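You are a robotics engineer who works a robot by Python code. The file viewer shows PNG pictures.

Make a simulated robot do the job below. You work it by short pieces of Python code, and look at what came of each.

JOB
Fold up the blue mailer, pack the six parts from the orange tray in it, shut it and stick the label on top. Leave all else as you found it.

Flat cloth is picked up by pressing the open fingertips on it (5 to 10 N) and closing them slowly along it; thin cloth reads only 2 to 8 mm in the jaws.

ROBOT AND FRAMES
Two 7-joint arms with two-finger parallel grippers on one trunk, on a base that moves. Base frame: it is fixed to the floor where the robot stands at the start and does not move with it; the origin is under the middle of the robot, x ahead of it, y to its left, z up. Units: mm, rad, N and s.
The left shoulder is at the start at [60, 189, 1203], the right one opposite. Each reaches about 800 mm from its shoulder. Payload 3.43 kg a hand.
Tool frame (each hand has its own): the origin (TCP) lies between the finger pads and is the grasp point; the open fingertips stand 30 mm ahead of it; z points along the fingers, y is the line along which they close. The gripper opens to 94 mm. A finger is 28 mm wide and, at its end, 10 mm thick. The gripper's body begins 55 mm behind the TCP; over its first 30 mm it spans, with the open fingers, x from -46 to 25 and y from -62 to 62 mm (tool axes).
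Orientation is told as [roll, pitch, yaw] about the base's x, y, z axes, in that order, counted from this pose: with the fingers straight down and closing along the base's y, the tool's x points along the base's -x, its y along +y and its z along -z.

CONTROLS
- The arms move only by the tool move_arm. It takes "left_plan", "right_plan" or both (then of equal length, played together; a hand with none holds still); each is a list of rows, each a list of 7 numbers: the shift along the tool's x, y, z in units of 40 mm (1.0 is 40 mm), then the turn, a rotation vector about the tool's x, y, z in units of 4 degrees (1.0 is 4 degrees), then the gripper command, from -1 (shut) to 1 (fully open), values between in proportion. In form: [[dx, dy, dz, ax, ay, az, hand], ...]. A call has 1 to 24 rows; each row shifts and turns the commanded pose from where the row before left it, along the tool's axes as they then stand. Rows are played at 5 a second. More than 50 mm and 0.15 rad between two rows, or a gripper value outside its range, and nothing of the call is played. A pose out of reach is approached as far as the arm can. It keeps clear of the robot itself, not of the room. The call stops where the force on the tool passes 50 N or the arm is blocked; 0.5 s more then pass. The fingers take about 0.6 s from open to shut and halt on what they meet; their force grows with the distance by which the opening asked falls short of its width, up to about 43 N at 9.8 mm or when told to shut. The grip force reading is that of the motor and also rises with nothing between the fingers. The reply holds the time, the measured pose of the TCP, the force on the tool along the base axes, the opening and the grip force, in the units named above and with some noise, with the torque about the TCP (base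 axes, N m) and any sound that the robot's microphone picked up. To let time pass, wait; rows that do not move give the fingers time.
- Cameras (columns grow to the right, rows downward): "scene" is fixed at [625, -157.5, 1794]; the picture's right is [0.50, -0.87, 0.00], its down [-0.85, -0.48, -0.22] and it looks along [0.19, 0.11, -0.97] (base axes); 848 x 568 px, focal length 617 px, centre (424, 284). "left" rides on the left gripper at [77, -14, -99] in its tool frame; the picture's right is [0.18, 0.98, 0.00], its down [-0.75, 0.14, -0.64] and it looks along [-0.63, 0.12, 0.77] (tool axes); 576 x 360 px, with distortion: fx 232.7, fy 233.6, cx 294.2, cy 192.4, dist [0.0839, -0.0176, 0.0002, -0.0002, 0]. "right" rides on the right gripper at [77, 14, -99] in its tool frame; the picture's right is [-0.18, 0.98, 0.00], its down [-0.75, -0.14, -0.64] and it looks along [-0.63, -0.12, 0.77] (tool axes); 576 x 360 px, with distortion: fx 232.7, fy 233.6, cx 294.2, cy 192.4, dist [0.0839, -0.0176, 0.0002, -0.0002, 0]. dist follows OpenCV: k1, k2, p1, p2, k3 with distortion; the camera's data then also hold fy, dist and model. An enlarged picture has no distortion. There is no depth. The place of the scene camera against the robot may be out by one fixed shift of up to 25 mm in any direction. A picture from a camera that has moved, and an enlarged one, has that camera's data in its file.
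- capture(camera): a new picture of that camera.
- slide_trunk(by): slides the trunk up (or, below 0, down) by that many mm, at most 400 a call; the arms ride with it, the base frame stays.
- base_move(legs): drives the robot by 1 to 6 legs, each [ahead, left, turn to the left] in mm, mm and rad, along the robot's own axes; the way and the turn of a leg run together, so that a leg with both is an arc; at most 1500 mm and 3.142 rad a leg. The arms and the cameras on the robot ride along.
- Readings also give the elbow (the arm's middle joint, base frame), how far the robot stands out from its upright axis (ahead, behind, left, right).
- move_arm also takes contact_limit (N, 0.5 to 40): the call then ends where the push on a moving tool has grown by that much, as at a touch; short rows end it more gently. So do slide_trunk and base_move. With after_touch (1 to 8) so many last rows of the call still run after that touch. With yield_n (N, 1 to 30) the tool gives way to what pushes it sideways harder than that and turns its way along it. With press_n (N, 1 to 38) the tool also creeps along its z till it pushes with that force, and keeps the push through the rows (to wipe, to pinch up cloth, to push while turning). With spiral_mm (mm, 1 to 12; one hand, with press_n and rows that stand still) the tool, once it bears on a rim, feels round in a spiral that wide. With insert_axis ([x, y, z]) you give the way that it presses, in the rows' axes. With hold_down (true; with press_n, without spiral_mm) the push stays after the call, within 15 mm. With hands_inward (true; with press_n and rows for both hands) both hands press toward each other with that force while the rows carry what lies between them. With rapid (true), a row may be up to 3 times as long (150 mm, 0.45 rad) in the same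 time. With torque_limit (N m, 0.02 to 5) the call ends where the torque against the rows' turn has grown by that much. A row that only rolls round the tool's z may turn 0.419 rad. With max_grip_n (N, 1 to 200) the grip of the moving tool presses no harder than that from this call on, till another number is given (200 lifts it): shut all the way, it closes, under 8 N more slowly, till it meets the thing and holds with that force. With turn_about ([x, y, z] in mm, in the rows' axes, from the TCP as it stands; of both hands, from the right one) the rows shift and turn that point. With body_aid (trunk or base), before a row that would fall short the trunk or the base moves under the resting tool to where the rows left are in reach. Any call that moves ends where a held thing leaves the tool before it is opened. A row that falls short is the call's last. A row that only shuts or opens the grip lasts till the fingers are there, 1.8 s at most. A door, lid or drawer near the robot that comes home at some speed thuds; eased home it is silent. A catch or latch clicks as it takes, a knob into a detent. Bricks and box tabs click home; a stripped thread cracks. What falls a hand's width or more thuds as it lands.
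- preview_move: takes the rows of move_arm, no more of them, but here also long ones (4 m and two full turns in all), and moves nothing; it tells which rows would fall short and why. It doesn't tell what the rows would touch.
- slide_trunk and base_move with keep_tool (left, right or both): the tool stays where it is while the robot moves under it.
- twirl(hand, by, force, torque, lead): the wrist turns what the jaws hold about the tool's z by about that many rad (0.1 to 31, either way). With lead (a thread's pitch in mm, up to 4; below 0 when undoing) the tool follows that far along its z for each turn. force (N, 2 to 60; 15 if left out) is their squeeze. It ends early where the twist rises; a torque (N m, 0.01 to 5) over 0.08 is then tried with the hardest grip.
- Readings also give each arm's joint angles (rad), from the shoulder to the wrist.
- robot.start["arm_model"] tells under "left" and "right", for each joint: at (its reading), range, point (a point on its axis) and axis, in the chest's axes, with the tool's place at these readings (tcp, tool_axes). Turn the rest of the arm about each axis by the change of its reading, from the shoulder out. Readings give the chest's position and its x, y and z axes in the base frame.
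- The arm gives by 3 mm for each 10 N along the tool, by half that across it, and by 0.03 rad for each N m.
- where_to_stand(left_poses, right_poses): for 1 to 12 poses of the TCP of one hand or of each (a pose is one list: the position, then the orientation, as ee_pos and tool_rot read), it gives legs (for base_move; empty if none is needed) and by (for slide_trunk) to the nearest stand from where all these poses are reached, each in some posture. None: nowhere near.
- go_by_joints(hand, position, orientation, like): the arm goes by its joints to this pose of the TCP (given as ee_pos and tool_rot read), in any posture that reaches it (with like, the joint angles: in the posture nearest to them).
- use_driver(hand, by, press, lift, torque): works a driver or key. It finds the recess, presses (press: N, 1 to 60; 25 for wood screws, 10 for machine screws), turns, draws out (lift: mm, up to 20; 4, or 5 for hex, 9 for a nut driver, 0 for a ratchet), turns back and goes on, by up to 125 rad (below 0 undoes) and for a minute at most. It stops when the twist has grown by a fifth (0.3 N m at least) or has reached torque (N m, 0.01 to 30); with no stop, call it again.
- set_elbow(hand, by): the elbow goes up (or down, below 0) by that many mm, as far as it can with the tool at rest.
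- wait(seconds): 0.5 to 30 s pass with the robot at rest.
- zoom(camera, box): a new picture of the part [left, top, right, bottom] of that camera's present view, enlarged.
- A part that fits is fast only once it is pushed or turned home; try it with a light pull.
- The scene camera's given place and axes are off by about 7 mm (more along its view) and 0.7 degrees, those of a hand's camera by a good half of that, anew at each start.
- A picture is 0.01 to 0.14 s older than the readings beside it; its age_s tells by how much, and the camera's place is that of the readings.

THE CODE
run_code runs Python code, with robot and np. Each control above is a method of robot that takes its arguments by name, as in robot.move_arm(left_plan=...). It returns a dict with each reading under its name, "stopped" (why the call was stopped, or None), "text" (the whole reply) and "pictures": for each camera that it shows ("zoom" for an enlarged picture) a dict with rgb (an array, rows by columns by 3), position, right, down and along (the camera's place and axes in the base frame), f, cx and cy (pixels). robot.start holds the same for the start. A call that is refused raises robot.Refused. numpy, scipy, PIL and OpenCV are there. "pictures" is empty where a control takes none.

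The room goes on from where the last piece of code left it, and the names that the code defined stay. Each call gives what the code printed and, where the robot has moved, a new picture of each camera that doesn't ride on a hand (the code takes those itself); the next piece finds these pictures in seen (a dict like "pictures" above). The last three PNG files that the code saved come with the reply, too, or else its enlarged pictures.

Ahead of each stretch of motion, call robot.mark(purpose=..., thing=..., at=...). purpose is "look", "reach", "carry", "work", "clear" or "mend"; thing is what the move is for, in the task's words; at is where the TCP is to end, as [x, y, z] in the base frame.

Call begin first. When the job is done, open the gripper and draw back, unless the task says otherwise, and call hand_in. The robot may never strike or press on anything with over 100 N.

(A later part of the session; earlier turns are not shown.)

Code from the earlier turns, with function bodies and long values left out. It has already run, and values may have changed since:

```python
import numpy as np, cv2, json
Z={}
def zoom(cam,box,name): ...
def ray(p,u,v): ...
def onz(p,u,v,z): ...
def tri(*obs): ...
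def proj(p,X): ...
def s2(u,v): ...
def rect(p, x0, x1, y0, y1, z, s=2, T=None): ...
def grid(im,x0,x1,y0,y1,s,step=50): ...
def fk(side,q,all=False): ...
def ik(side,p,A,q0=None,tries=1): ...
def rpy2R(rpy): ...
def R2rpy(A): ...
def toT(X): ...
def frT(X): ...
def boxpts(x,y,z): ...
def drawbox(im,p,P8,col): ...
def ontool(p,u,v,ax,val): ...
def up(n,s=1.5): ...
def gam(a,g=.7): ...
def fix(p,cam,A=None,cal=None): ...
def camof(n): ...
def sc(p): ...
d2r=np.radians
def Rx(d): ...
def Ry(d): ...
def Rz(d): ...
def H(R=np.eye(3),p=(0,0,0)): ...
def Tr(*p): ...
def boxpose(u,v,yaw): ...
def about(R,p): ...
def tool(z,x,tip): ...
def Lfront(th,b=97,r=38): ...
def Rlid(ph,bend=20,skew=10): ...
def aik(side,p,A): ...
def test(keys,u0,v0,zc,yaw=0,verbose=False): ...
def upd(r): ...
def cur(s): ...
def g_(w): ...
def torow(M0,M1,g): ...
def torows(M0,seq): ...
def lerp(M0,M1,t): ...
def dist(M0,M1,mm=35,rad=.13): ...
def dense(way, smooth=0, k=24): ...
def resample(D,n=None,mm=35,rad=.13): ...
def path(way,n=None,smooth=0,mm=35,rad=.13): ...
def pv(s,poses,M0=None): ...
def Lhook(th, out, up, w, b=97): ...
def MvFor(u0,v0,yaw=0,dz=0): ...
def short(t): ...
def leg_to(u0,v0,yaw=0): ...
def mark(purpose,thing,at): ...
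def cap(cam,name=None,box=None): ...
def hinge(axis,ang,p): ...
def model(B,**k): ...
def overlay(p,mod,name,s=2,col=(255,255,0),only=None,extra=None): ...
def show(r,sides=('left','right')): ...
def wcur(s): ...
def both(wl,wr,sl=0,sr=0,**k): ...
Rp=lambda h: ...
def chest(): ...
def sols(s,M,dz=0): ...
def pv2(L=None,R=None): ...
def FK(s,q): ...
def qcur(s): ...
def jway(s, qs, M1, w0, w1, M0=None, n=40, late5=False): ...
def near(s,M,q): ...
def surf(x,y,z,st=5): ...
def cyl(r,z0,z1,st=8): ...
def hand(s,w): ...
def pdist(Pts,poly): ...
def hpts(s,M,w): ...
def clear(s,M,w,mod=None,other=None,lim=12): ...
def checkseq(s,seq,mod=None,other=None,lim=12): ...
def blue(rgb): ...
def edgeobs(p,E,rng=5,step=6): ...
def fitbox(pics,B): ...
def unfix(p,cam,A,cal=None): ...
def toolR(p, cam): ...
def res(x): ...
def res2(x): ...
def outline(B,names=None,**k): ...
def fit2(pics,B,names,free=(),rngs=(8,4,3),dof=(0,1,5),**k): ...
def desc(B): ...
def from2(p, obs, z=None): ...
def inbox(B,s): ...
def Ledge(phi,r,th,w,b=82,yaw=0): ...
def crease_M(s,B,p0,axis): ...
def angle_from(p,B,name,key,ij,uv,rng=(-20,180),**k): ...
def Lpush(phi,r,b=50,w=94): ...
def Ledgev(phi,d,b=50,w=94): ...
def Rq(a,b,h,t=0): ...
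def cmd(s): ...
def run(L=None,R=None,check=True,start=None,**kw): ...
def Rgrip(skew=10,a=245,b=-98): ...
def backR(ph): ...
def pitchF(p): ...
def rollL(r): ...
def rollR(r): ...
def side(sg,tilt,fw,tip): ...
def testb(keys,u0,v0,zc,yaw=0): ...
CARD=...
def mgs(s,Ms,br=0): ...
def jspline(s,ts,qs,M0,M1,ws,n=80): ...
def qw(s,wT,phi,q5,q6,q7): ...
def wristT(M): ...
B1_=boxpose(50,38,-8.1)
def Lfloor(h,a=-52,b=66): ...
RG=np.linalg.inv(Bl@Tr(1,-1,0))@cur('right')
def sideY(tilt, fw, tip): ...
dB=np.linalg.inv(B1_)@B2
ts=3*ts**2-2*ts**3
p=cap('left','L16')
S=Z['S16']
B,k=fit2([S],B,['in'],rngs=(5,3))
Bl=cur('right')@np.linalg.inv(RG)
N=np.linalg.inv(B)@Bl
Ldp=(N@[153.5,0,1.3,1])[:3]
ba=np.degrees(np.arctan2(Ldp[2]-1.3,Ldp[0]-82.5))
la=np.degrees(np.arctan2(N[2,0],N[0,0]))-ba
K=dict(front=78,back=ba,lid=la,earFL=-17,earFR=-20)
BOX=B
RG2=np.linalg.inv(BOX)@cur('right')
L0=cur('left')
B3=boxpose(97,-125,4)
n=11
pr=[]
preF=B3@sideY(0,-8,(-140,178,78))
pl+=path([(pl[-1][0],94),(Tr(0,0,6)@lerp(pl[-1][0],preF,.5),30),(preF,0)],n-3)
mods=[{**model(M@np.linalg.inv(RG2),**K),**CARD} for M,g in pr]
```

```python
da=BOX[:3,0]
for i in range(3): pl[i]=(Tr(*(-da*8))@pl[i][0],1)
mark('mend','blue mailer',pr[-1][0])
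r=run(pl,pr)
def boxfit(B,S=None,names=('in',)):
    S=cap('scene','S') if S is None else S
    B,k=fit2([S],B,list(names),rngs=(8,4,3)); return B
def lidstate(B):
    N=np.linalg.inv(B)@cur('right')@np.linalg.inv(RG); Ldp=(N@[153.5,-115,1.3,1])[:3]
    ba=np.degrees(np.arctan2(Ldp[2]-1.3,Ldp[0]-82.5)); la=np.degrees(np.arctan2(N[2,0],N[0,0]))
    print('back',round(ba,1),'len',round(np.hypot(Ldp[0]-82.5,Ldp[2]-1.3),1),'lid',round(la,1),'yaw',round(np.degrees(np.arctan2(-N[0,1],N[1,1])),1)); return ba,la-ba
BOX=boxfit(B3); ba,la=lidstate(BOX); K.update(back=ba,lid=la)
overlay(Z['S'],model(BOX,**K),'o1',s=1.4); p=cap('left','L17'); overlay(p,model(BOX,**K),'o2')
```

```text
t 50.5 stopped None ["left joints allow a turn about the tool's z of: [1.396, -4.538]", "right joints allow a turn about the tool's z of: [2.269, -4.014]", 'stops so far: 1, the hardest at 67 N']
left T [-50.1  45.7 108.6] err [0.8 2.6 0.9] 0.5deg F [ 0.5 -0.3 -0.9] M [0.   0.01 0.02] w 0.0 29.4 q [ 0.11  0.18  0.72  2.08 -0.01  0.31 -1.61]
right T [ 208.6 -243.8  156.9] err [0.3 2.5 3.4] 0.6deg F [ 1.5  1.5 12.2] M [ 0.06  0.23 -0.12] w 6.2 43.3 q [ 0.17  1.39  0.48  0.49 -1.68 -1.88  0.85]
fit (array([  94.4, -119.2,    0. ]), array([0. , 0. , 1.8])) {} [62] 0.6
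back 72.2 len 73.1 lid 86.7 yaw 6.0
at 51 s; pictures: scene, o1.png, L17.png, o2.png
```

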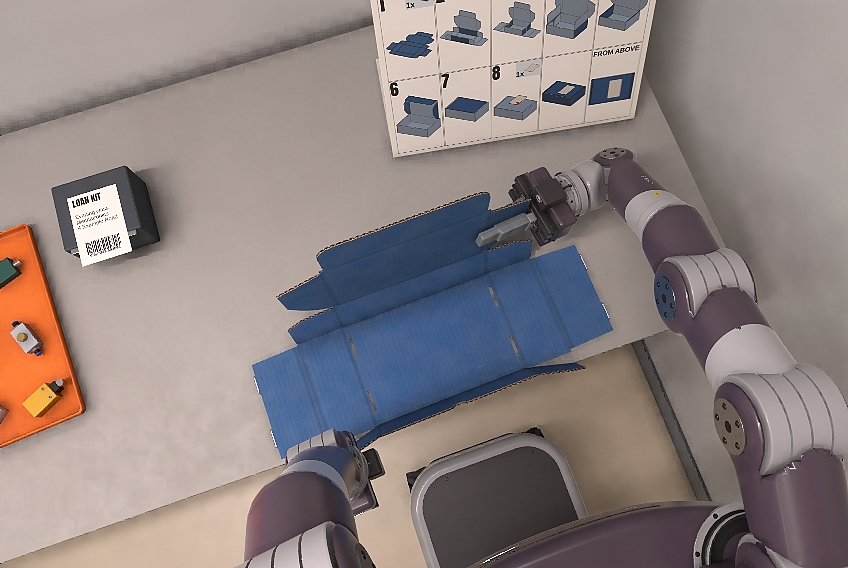

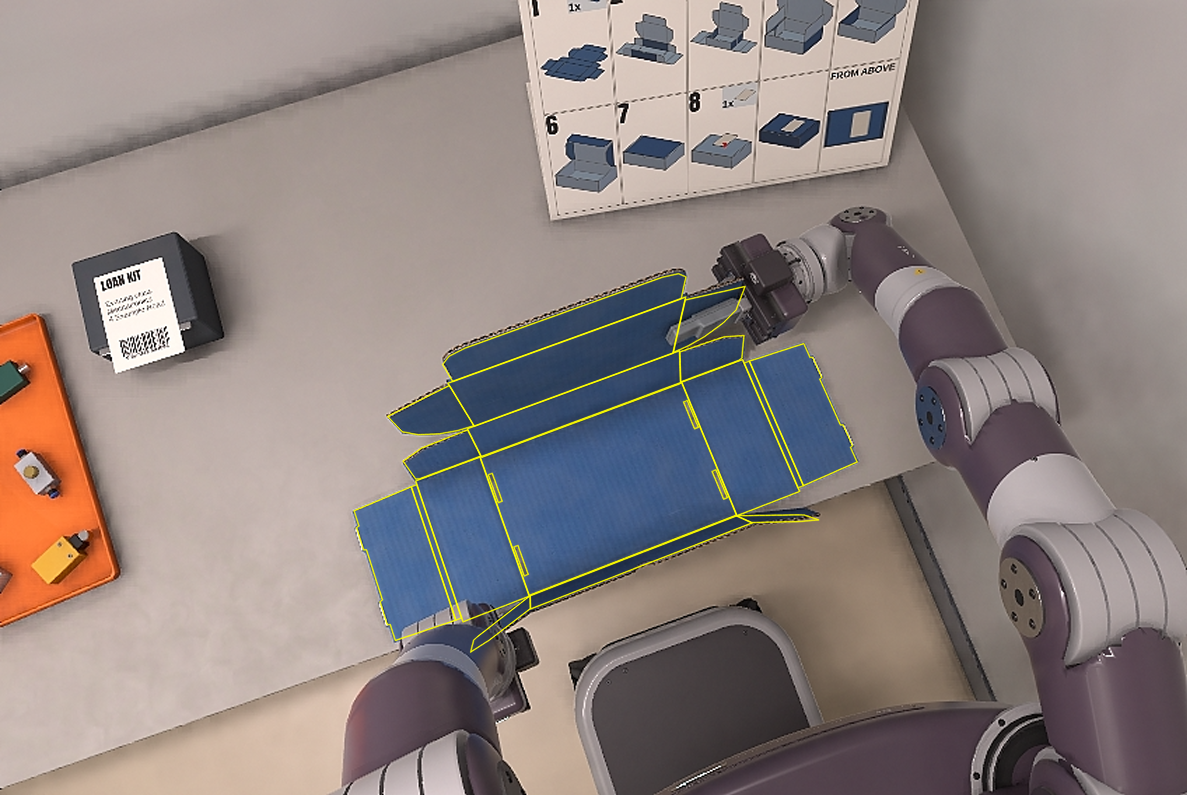

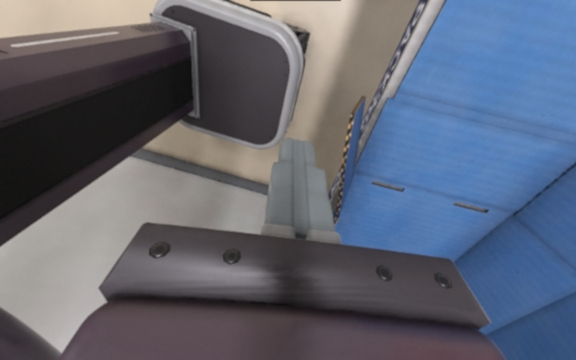

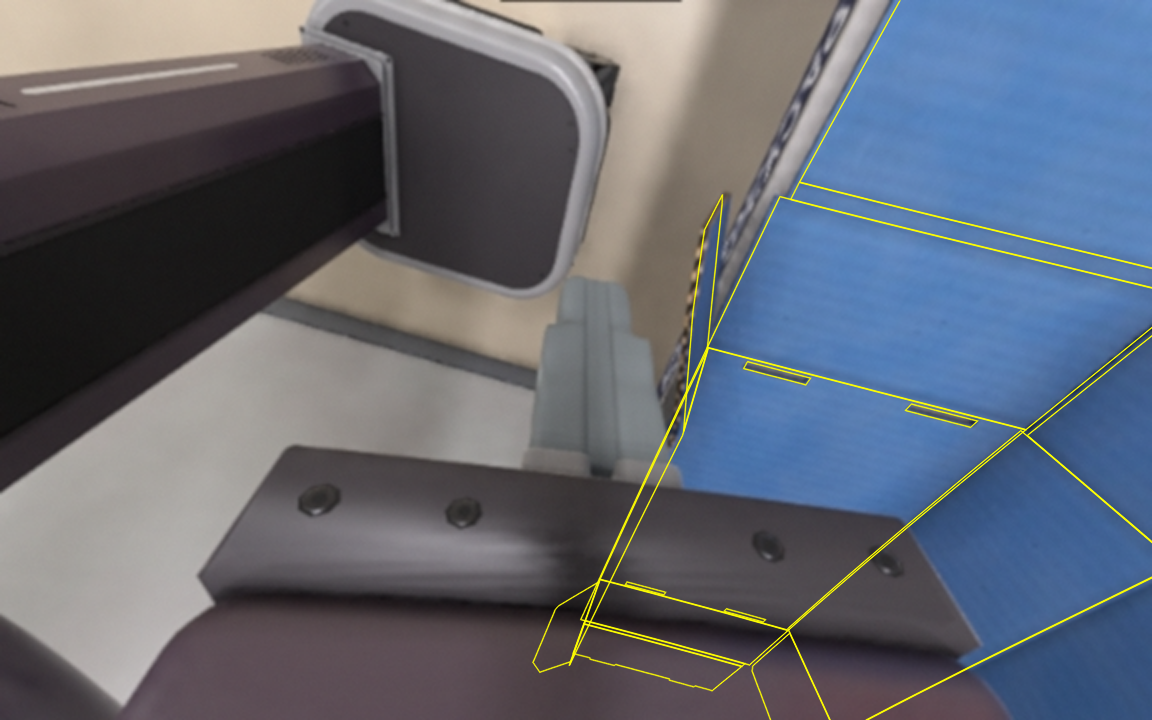

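```python
HB=1.5
def earT(which,sg,wall,psi):
    Wl=hinge('y',wall,(-82.5,0)) if which=='F' else hinge('y',-wall,(82.5,0))
    return Wl@hinge('x',sg*psi,(0,sg*122.5))
def touch(s,w,T,Rb,tipflat,inside,gap=0,parts=('f+','f-')):
    # pose (box frame) whose fingers just touch the underside of a panel with flat->box transform T
    tip=(T@np.r_[tipflat,1])[:3]; M=H(Rb,tip-30*Rb[:,2]); hd=hand(s,w); P_=np.vstack([hd[k] for k in parts])
    N=np.linalg.inv(T)@M; F=P_@N[:3,:3].T+N[:3,3]; ok=inside(F)
    return Tr(*(T[:3,2]*(-F[ok,2].max()-gap)))@M
def earpose(s,which,sg,wall,psi,Rb,rho=54,hz=30,gap=0):
    sa=-1 if which=='F' else 1
    ins=lambda F:(sa*F[:,0]>86)&(sa*F[:,0]<np.minimum(151-(sg*F[:,1]-122.5)*.05,148.5-(sg*F[:,1]-175)*.5))&(sg*F[:,1]>122.5)&(sg*F[:,1]<199.5)
    return touch(s,0,earT(which,sg,wall,psi),Rb,(sa*(82.5+hz),sg*(122.5+rho),-12),ins,gap)
def ori(tilt,fw): return sideY(tilt,fw,(0,0,0))[:3,:3]
psis=[-5,12,30,48,66,84,102,118,133,146]
sweep=[(BOX@earpose('left','F',1,78+7*np.cos(d2r(p)),p,ori(0,-8+8*np.clip(p/120,0,1))),-1) for p in psis]
st0=BOX@earpose('left','F',1,78,-19,ori(0,-8),gap=7)
pl=[(Tr(0,0,25)@st0,-1),(st0,-1)]+sweep
for M,g in pl: print((np.linalg.inv(BOX)@M@[0,0,30,1])[:3].round(),end=' ')
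mods=[model(BOX,**{**K,'earFL':p,'front':78+7*np.cos(d2r(p))*(p>-17)}) for p in[-17,-17]+psis]
checkseq('left',pl,mods,('right',cur('right'),6),lim=10); print(pv2(pl))
```

```text
[-141.  161.   45.] [-141.  161.   20.] [-114.  174.   29.] [-99. 181.  30.] [-82. 183.  32.] [-64. 178.  34.] [-47. 164.  38.] [-37. 145.  41.] [-35. 128.  44.] [-36. 113.  45.] [-41.  99.  45.] [-49.  87.  44.] left 1 {'f+/earFL': 9.6}
left 2 {'f+/earFL': 2.3}
left 3 {'f+/earFL': 1.7}
left 4 {'f+/earFL': 2.1}
left 5 {'f+/earFL': 2.2}
left 6 {'f+/earFL': 1.2, 'f-/earFL': 6.4}
left 7 {'f+/earFL': 2.4, 'f-/earFL': 3.3}
left 8 {'f+/earFL': 4.4, 'f-/earFL': 2.4}
left 9 {'f+/earFL': 6.9, 'f-/earFL': 2.4}
left 10 {'f+/earFL': 8.9, 'f-/earFL': 2.4}
left 11 {'f-/earFL': 2.4}
every row is in reach
at 51 s; pictures: scene
```

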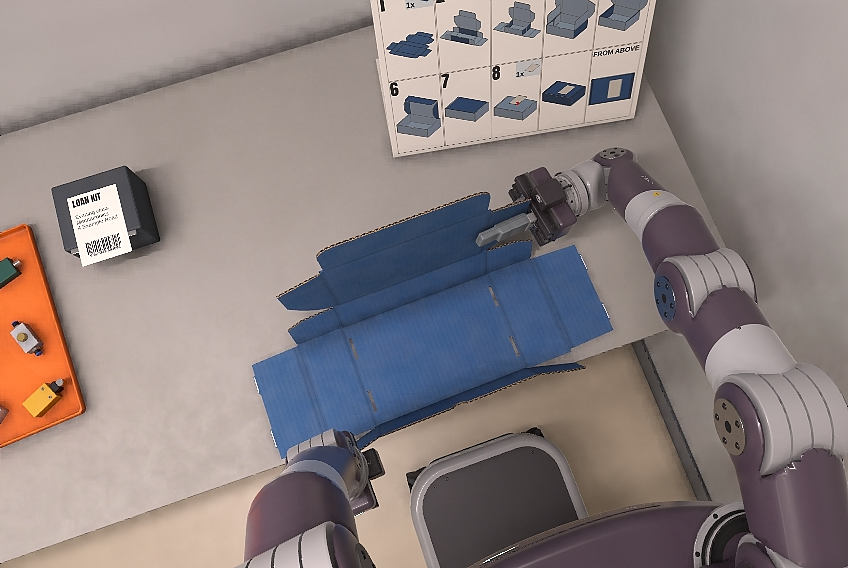

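```python
st0=BOX@sideY(0,-8,(-139,170,30))
pl=[(Tr(0,0,22)@st0,-1),(st0,-1)]+sweep
mark('work','blue mailer left front ear',pl[-1][0])
r=run(pl); show(r,['right'])
p=cap('left','L18'); overlay(p,model(BOX,**{**K,'earFL':146,'front':72}),'o1'); cap('scene','S18',(260,330,460,464)); cap('right','R18')
```

```text
t 53.4 stopped None ["left joints allow a turn about the tool's z of: [1.571, -4.363]", 'stops so far: 1, the hardest at 67 N']
left T [ 42.3 -33.5  74.4] err [-0.1 -0.1  0.7] 0.5deg F [-0.5  0.7  0.4] M [0.04 0.   0.02] w 0.0 29.9 q [-0.17  0.41  0.69  1.79 -0.03  0.26 -1.34]
t 53.4 stopped None ["left joints allow a turn about the tool's z of: [1.571, -4.363]", 'stops so far: 1, the hardest at 67 N']
right T [ 208.3 -243.5  156.8] err [-0.   2.9  3.3] 0.5deg F [ 0.3  1.9 11.9] M [ 0.04  0.3  -0.05] w 6.2 43.4 q [ 0.17  1.39  0.48  0.49 -1.69 -1.88  0.85]
at 53 s; pictures: scene, o1.png, S18.png, R18.png
```

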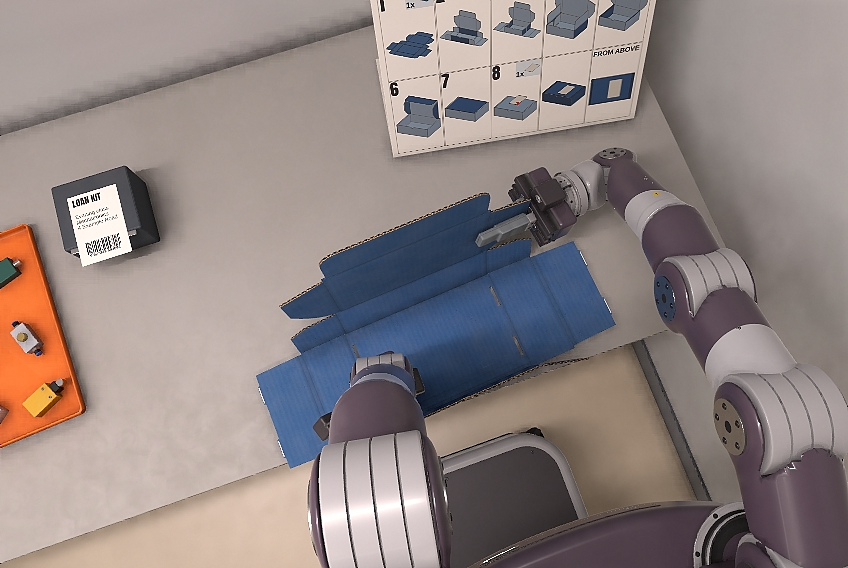

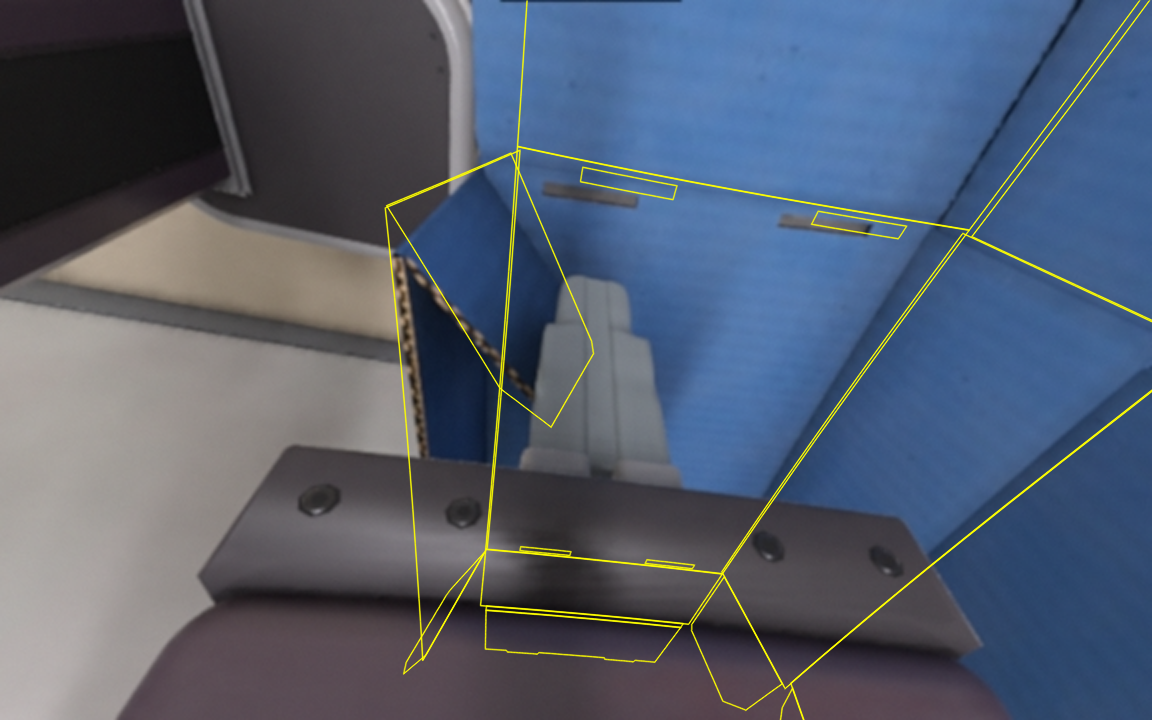

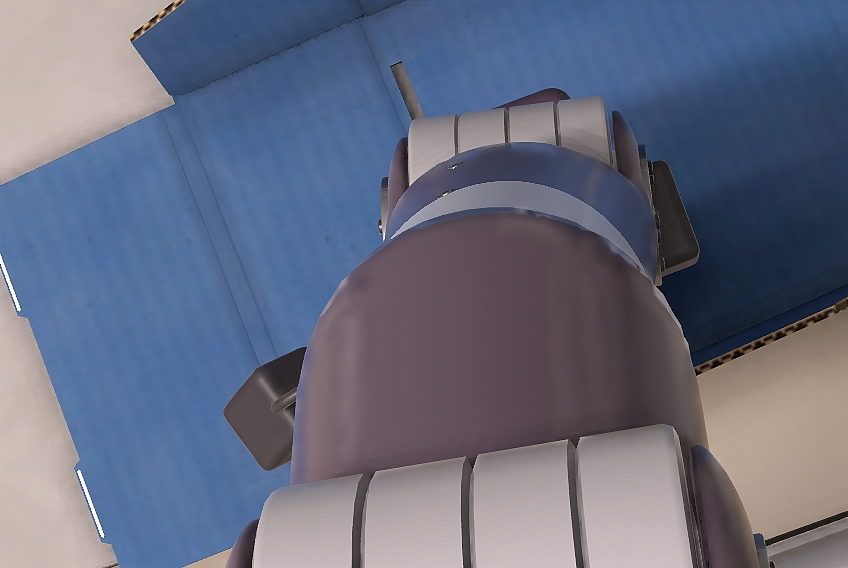

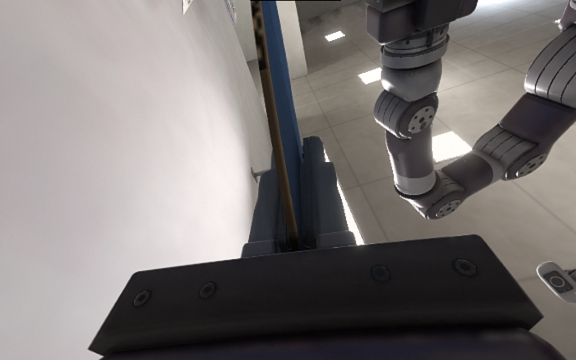

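```python
def slotfit(p,B,pts,sg=1,s=2):
    ab=[(-60,119.4),(-26.3,119.4),(26.3,119.4),(60,119.4)]
    return from2(p,[(((u+.5)/s-.5,(v+.5)/s-.5),(a,sg*b,2)) for (u,v),(a,b) in zip(pts,ab)])
Bs_=boxfit(BOX@about(Rz(3),(82,-120,0))); Bl_=slotfit(Z['L18'],BOX,[(545,188),(637,201),(780,220),(871,231)]); print(desc(Bl_),(np.linalg.inv(Bs_)@Bl_@[0,120,0,1]))
BOX=Bs_@Tr(0,1,0); ba,la=lidstate(BOX); K.update(back=ba,lid=la)
fa=angle_from(Z['L18'],BOX,'front','front',(1,2),(209,210),(40,120)); print(fa)
ea=angle_from(Z['L18'],BOX,'earFL','earFL',(4,5),(260,191),(60,180),front=fa[0]); print(ea)
overlay(Z['L18'],model(BOX,**{**K,'earFL':ea[0],'front':fa[0]}),'o1')
```

```text
fit (array([  88.4, -122.9,    0. ]), array([0. , 0. , 4.4])) {} [68] 0.56
(array([  88.3, -123.5,    0. ]), array([0. , 0. , 4.4])) [ -0.129 119.363   0.      1.   ]
back 71.7 len 73.2 lid 86.6 yaw 3.6
(np.float64(83.5), np.float64(0.3))
(np.float64(140.5), np.float64(0.1))
at 53 s; pictures: S.png, o1.png
```

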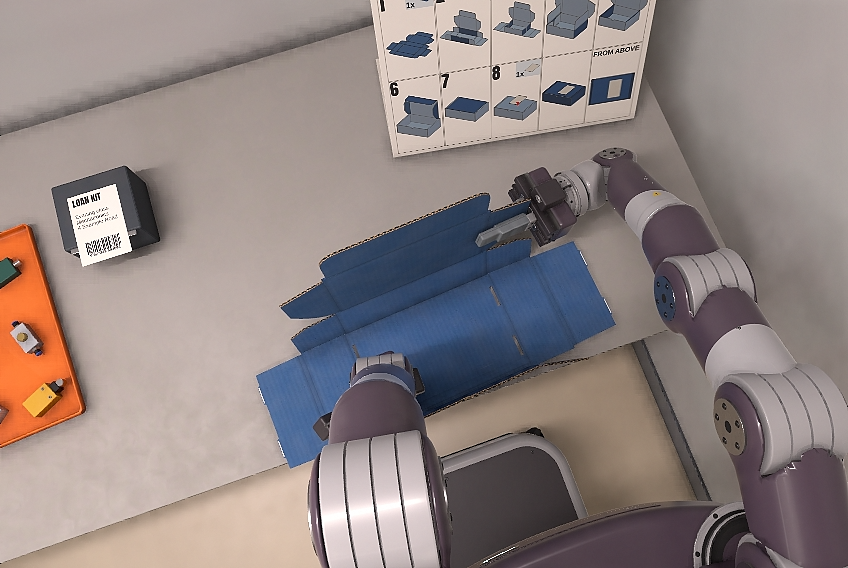

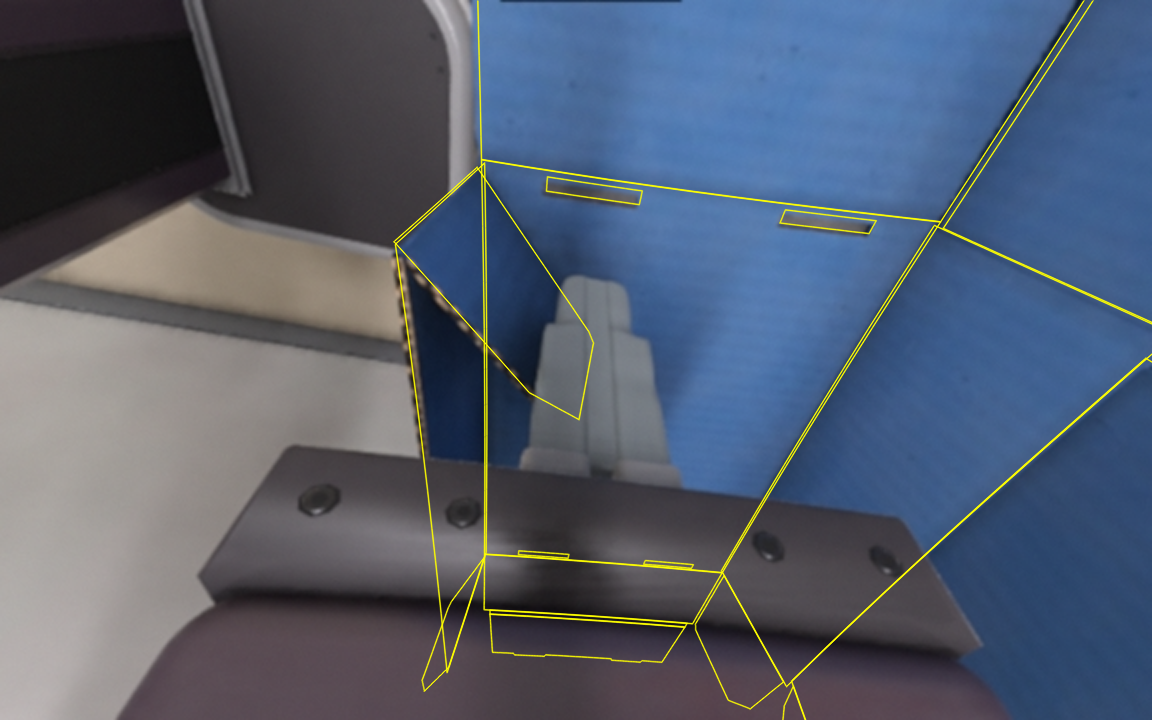

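```python
BOX=Bs_
pl=[(BOX@earpose('left','F',1,82,p,ori(0,0)),-1) for p in(150,159,167)]
mark('work','blue mailer left front ear',pl[-1][0])
r=run(pl)
p=cap('left','L19'); Bs_=boxfit(BOX); overlay(p,model(Bs_,**{**K,'earFL':167,'front':82}),'o1')
```

```text
t 54.4 stopped None ["left joints allow a turn about the tool's z of: [1.745, -4.189]", 'stops so far: 1, the hardest at 67 N']
left T [ 20.9 -53.1  68.5] err [-1.3  1.5  3.6] 0.3deg F [ 1.2  6.7 14.3] M [-0.04  0.17 -0.08] w 0.0 29.4 q [-0.24  0.38  0.72  1.84  0.    0.19 -1.26]
fit (array([  88.1, -123.3,    0. ]), array([0. , 0. , 4.5])) {} [74] 0.54
at 54 s; pictures: scene, L19.png, S.png, o1.png
```

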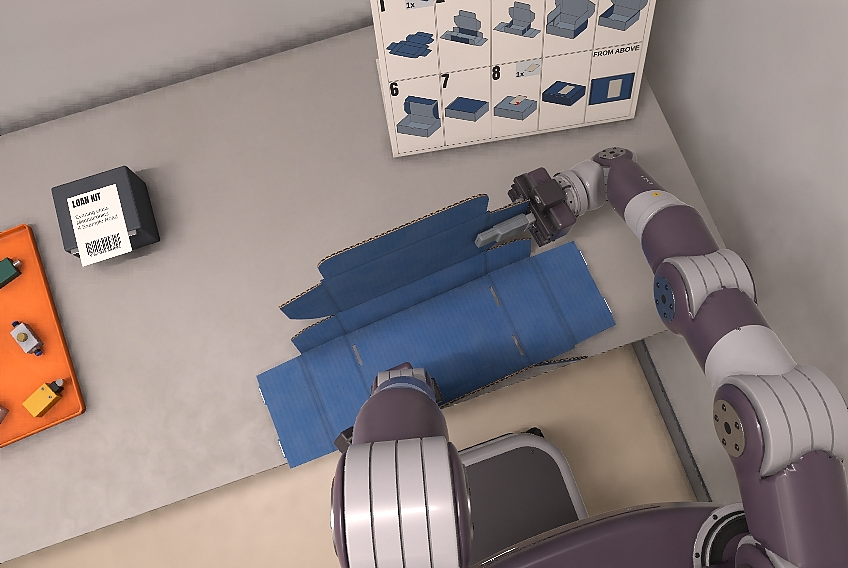

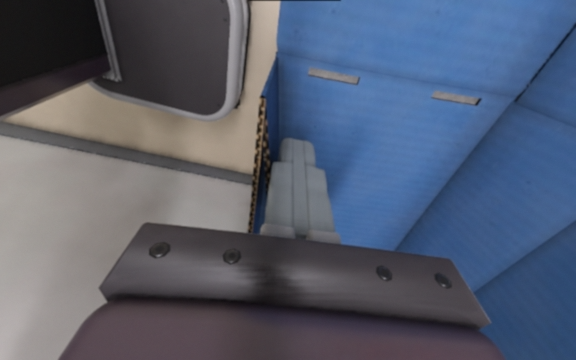

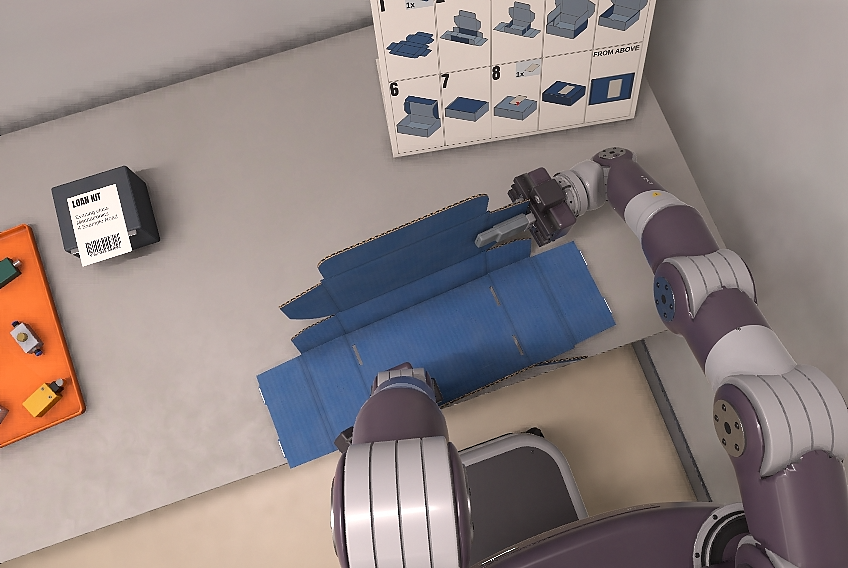

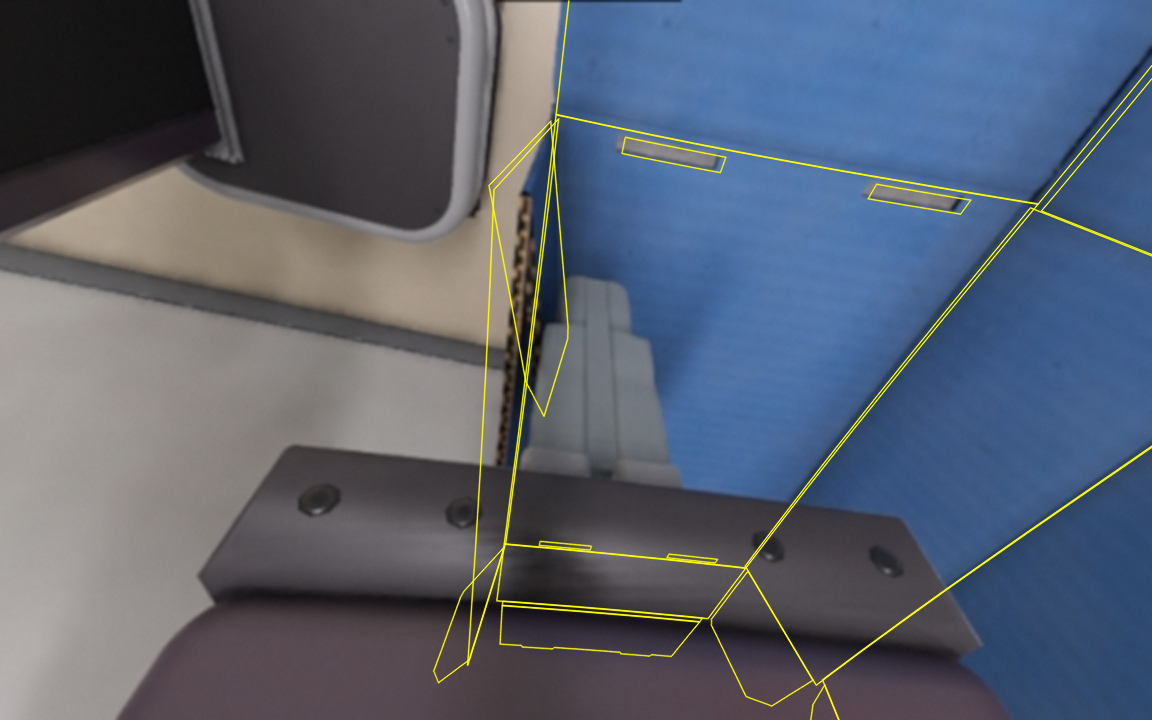

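```python
BOX=Bs_; K.update(front=82,earFL=95)
def atH(M,h):
    M=M.copy(); M[2,3]+=h-(M@[0,0,30,1])[2]; return M
def sweepB(s,sg,wall,psis,orif,h=44,rho=54):
    out=[]
    for p in psis:
        hz=(h-1.5-(rho*np.sin(d2r(p))+14*-np.cos(d2r(p)))*np.cos(d2r(wall)))/np.sin(d2r(wall))
        out.append(earpose(s,'B',sg,wall,p,orif(p),rho,hz))
    return out
oriB=lambda p:ori(np.interp(p,[0,50,130],[28,26,0]),np.interp(p,[0,90,170],[0,4,10]))
psB=[5,22,40,58,76,94,112,128,143,156]
swB=sweepB('left',1,K['back'],psB,oriB)
stB=sweepB('left',1,K['back'],[-14],oriB)[0]
way=[(cmd('left'),0),(BOX@sideY(0,0,(-52,80,50)),0),(BOX@sideY(2,0,(-32,104,76)),0),(BOX@sideY(8,0,(0,150,88)),0),(BOX@sideY(22,0,(50,222,66)),0),(BOX@sideY(28,0,(95,232,46)),0),(BOX@sideY(28,0,(128,218,44)),0),(BOX@stB,0)]
pl=path(way,smooth=6,mm=32); print(len(pl))
for M in [stB]+swB: print((M@[0,0,30,1])[:3].round(),end=' ')
checkseq('left',pl[2:],model(BOX,**K),('right',cur('right'),6),lim=11)
checkseq('left',[(BOX@M,-1) for M in swB],[{k:v for k,v in model(BOX,**{**K,'earBL':p}).items() if k!='earBL'} for p in psB],('right',cur('right'),6),lim=11)
print(pv2(pl+[(BOX@M,-1) for M in swB]))
```

```text
11
[128. 171.  43.] [110. 178.  43.] [ 93. 180.  43.] [ 74. 176.  43.] [ 58. 167.  43.] [ 46. 152.  44.] [ 39. 134.  44.] [ 37. 119.  44.] [ 40. 103.  45.] [48. 90. 45.] [59. 79. 44.] left 8 {'body/wingL': 4.7}
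left 0 {'body/wingL': 4.6}
left 1 {'body/wingL': 6.1}
left 3 {'body/wingL': 5.4}
every row is in reach
at 54 s; pictures: scene
```

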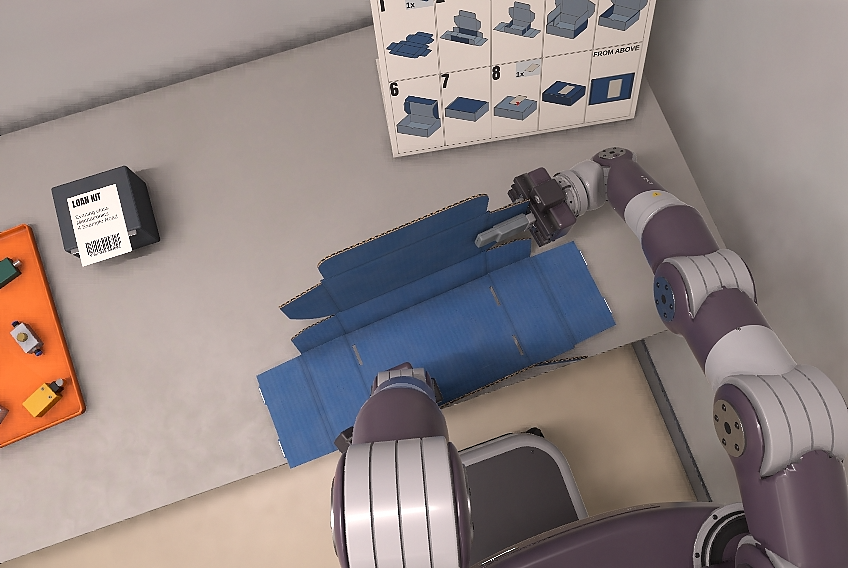

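```python
oriB=lambda p:ori(np.interp(p,[0,60,135],[32,31,0]),np.interp(p,[10,70,170],[0,9,11]))
swB=[sweepB('left',1,K['back'],[p],oriB,rho=np.interp(p,[20,110],[61,55]))[0] for p in psB]
stB=BOX@sideY(32,0,(129,184,43))
way=[(cmd('left'),0),(BOX@sideY(0,0,(-52,80,50)),0),(BOX@sideY(2,0,(-32,104,78)),0),(BOX@sideY(9,0,(0,150,90)),0),(BOX@sideY(25,0,(50,222,66)),0),(BOX@sideY(32,0,(95,232,46)),0),(BOX@sideY(32,0,(129,220,44)),0),(stB,0)]
pl=path(way,smooth=6,mm=32); print(len(pl))
checkseq('left',pl[2:],model(BOX,**K),('right',cur('right'),6),lim=13)
checkseq('left',[(BOX@M,-1) for M in swB],[{k:v for k,v in model(BOX,**{**K,'earBL':p}).items() if k!='earBL'} for p in psB],('right',cur('right'),6),lim=13)
t=pv2(pl+[(BOX@M,-1) for M in swB]); print(t)
if 'every' in t:
    mark('reach','blue mailer left back ear',stB)
    r=run(pl)
    BOX=boxfit(BOX); ba,la=lidstate(BOX); K.update(back=ba,lid=la)
    p=cap('left','L20'); overlay(p,model(BOX,**K),'o1'); S=cap('scene','S20',(280,330,480,464)); overlay(S,model(BOX,**K),'o2',s=1.3)
```

```text
11
left hand would fall short: row 20 (row 20: the arm can't take that pose from this posture; short by 16.0 mm and 0.052 rad; another posture of the arm reaches the last pose; with body_aid the robot looks for a place from which the rows are in reach)
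at 54 s; pictures: scene
```

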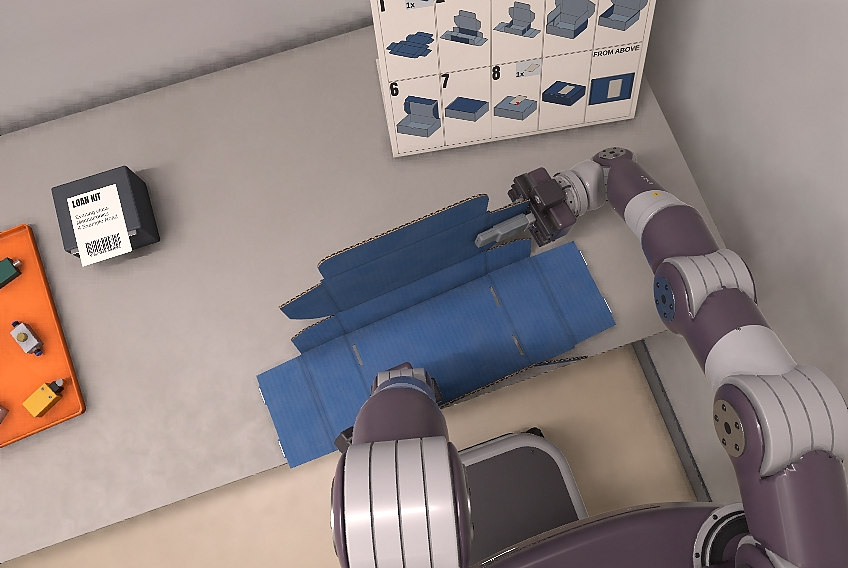

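```python
psB=[5,22,40,58,76,94,112,128,143,156,167]
for f1,f2,tl in((7,4,4),(6,6,6),(8,7,8),(5,3,0)):
    oriB=lambda p:ori(np.interp(p,[0,60,140],[32,31,tl]),np.interp(p,[10,70,140],[0,f1,f2]))
    swB=[sweepB('left',1,K['back'],[p],oriB,rho=np.interp(p,[20,110],[61,55]))[0] for p in psB]
    print(f1,f2,tl,short(pv2(pl+[(BOX@M,-1) for M in swB])))
    checkseq('left',[(BOX@M,-1) for M in swB],[{k:v for k,v in model(BOX,**{**K,'earBL':p}).items() if k!='earBL'} for p in psB],('right',cur('right'),6),lim=10)
```

```text
7 4 4 every row is in reach
left 9 {'body/lid': 7.0, 'body/wingL': 8.7}
left 10 {'body/lid': 0.3, 'wrist/lid': 8.7}
6 6 6 every row is in reach
left 9 {'body/lid': 9.6, 'body/wingL': 9.9}
left 10 {'body/lid': 0.0, 'body/wingL': 7.3}
8 7 8 every row is in reach
left 10 {'body/lid': 0.0, 'body/wingL': 4.5}
5 3 0 every row is in reach
left 9 {'body/lid': 6.0}
left 10 {'body/lid': 0.1, 'wrist/lid': 6.4, 'wrist/tuck': 9.5}
at 54 s; pictures: scene
```

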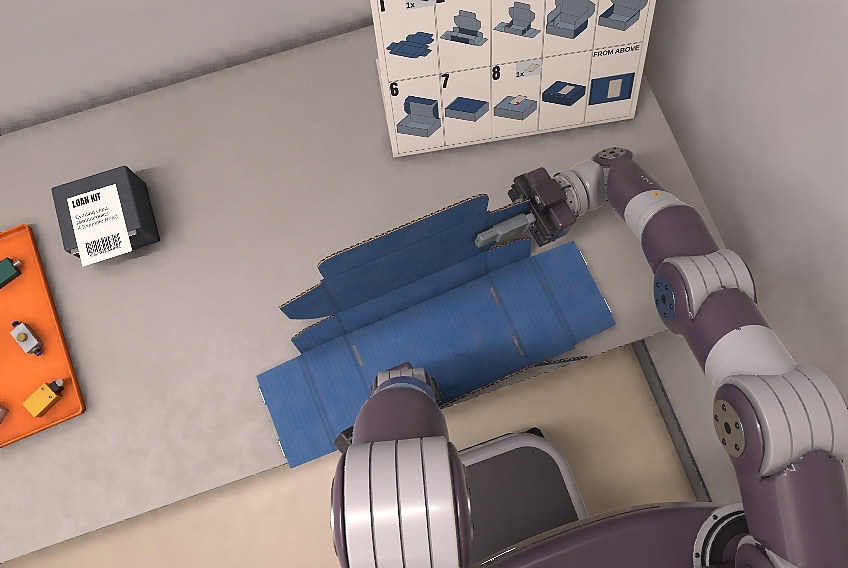

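```python
mark('reach','blue mailer left back ear',stB)
r=run(pl)
BOX=boxfit(BOX); ba,la=lidstate(BOX); K.update(back=ba,lid=la)
p=cap('left','L20'); overlay(p,model(BOX,**K),'o1'); S=cap('scene','S20',(280,330,480,464)); overlay(S,model(BOX,**K),'o2',s=1.3)
```

```text
PREVIEW 0 11 left hand would fall short: row 10 (row 10: joint 6 at its end (1 is at the shoulder); short by 18.0 mm and 0.0 rad; another posture of the arm reaches the last pose; with body_aid the robot looks for a place from which the rows are in reach)
fit (array([  88.1, -123.3,    0. ]), array([0. , 0. , 4.5])) {} [72] 0.53
back 70.9 len 73.7 lid 86.7 yaw 3.4
at 54 s; pictures: scene, o1.png, S20.png, o2.png
```

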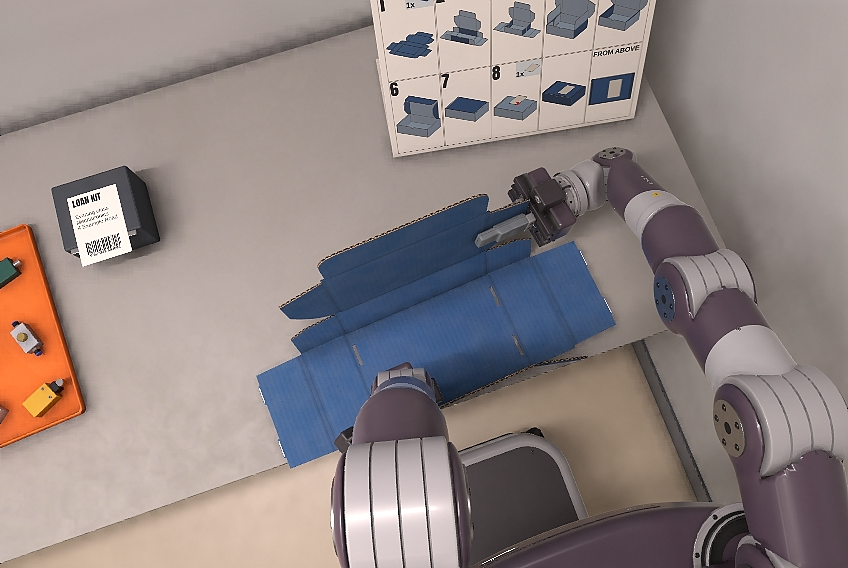

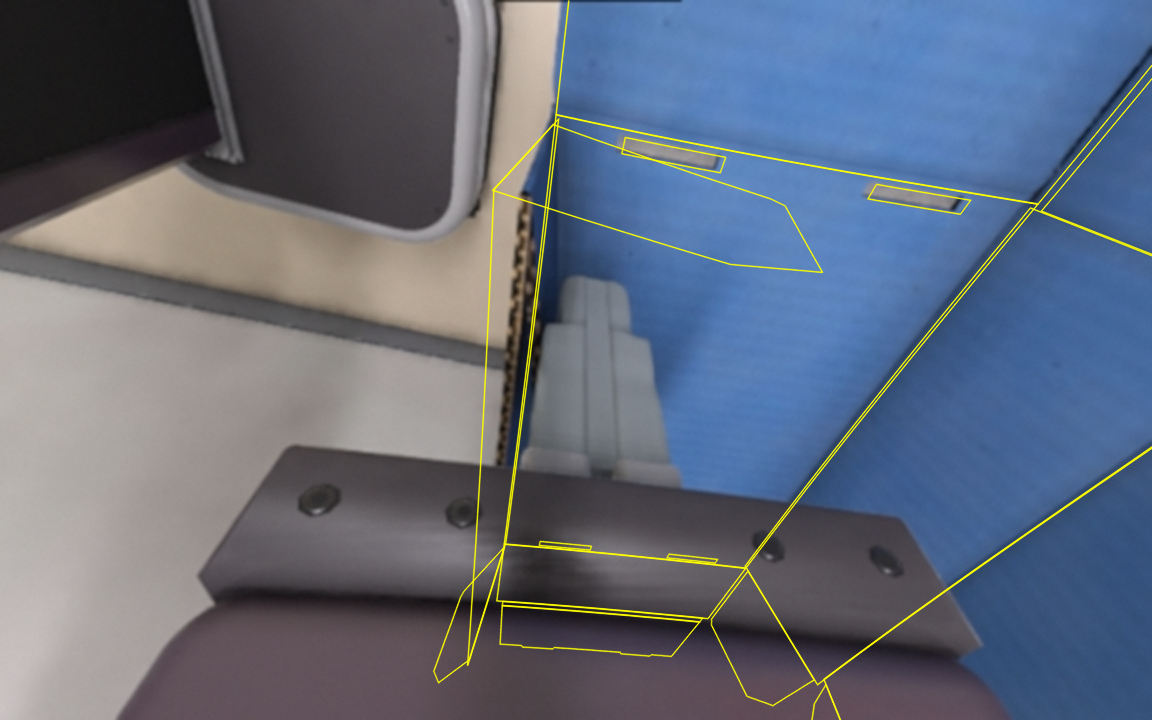

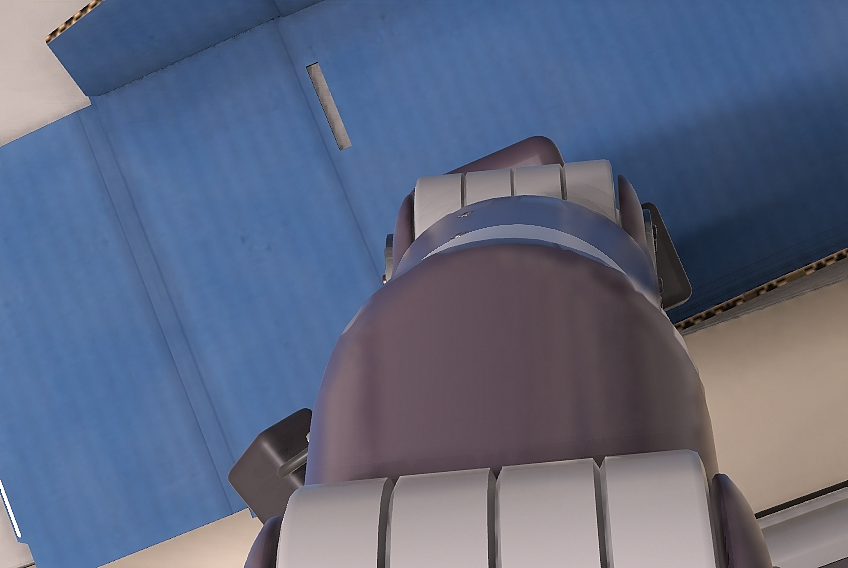

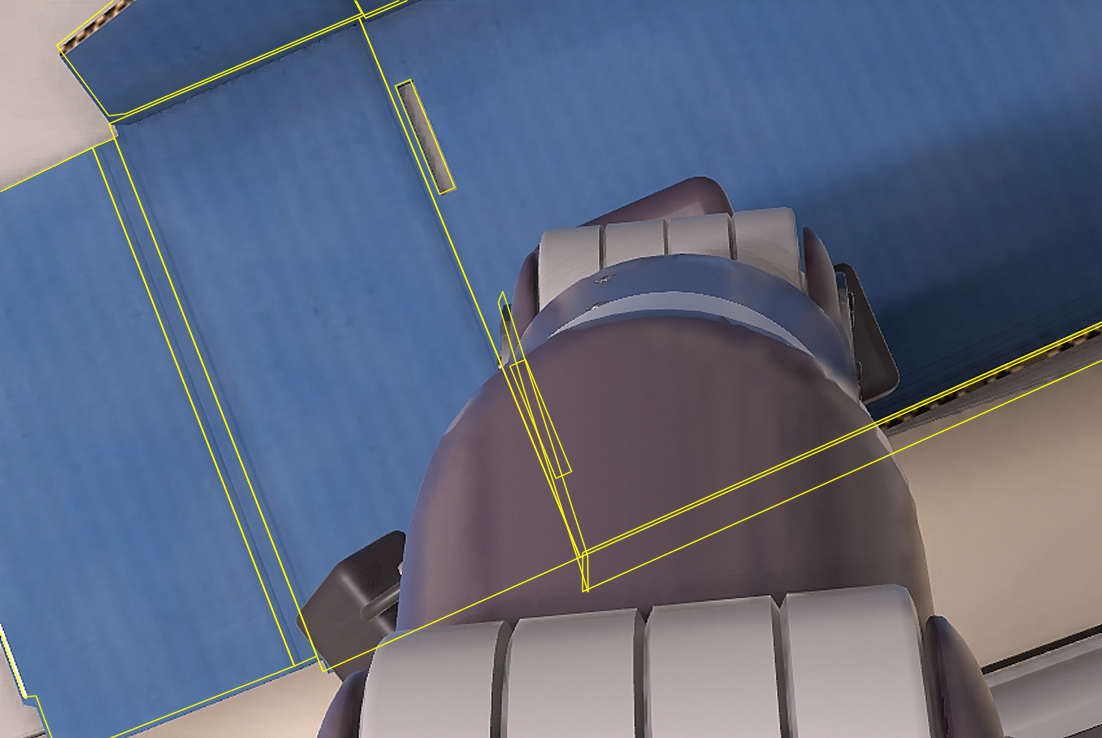

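```python
oriB=lambda p:ori(np.interp(p,[0,60,140],[32,31,5]),np.interp(p,[0,70,140],[7,7,5]))
psB=[5,22,40,58,76,94,112,128,143,155]
swB=[sweepB('left',1,K['back'],[p],oriB,rho=np.interp(p,[20,110],[61,55]))[0] for p in psB]
stB=BOX@sideY(32,7,(128,185,43))
way=[(cmd('left'),0),(BOX@sideY(0,0,(-52,80,52)),0),(BOX@sideY(2,0,(-32,104,78)),0),(BOX@sideY(9,1,(0,150,90)),0),(BOX@sideY(24,4,(50,220,66)),0),(BOX@sideY(30,7,(95,228,46)),0),(BOX@sideY(31,7,(128,217,44)),0),(stB,0)]
pl=path(way,smooth=6,mm=32); print(len(pl))
checkseq('left',pl[2:],model(BOX,**K),('right',cur('right'),6),lim=11)
checkseq('left',[(BOX@M,-1) for M in swB],[{k:v for k,v in model(BOX,**{**K,'earBL':p}).items() if k!='earBL'} for p in psB],('right',cur('right'),6),lim=11)
mark('reach','blue mailer left back ear',stB)
r=run(pl)
if r:
    BOX=boxfit(BOX); ba,la=lidstate(BOX); K.update(back=ba,lid=la)
    p=cap('left','L20'); overlay(p,model(BOX,**K),'o1'); S=cap('scene','S20',(280,330,480,464)); overlay(S,model(BOX,**K),'o2',s=1.3)
```

```text
11
left 9 {'body/lid': 9.6, 'body/wingL': 10.1}
t 57.0 stopped None ["left joints allow a turn about the tool's z of: [0.524, -5.585]", 'stops so far: 1, the hardest at 67 N']
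left T [196.2  86.1  70.1] err [-0.7 -0.5  1.8] 0.1deg F [-0.7 -0.9  0.2] M [ 0.03  0.03 -0.03] w 0.0 29.8 q [ 0.37  0.86  0.57  1.07  0.77  0.88 -2.48]
fit (array([  88.1, -122.6,    0. ]), array([0. , 0. , 4.4])) {} [72] 0.62
back 70.1 len 73.0 lid 86.7 yaw 3.4
at 57 s; pictures: scene, o1.png, S20.png, o2.png
```

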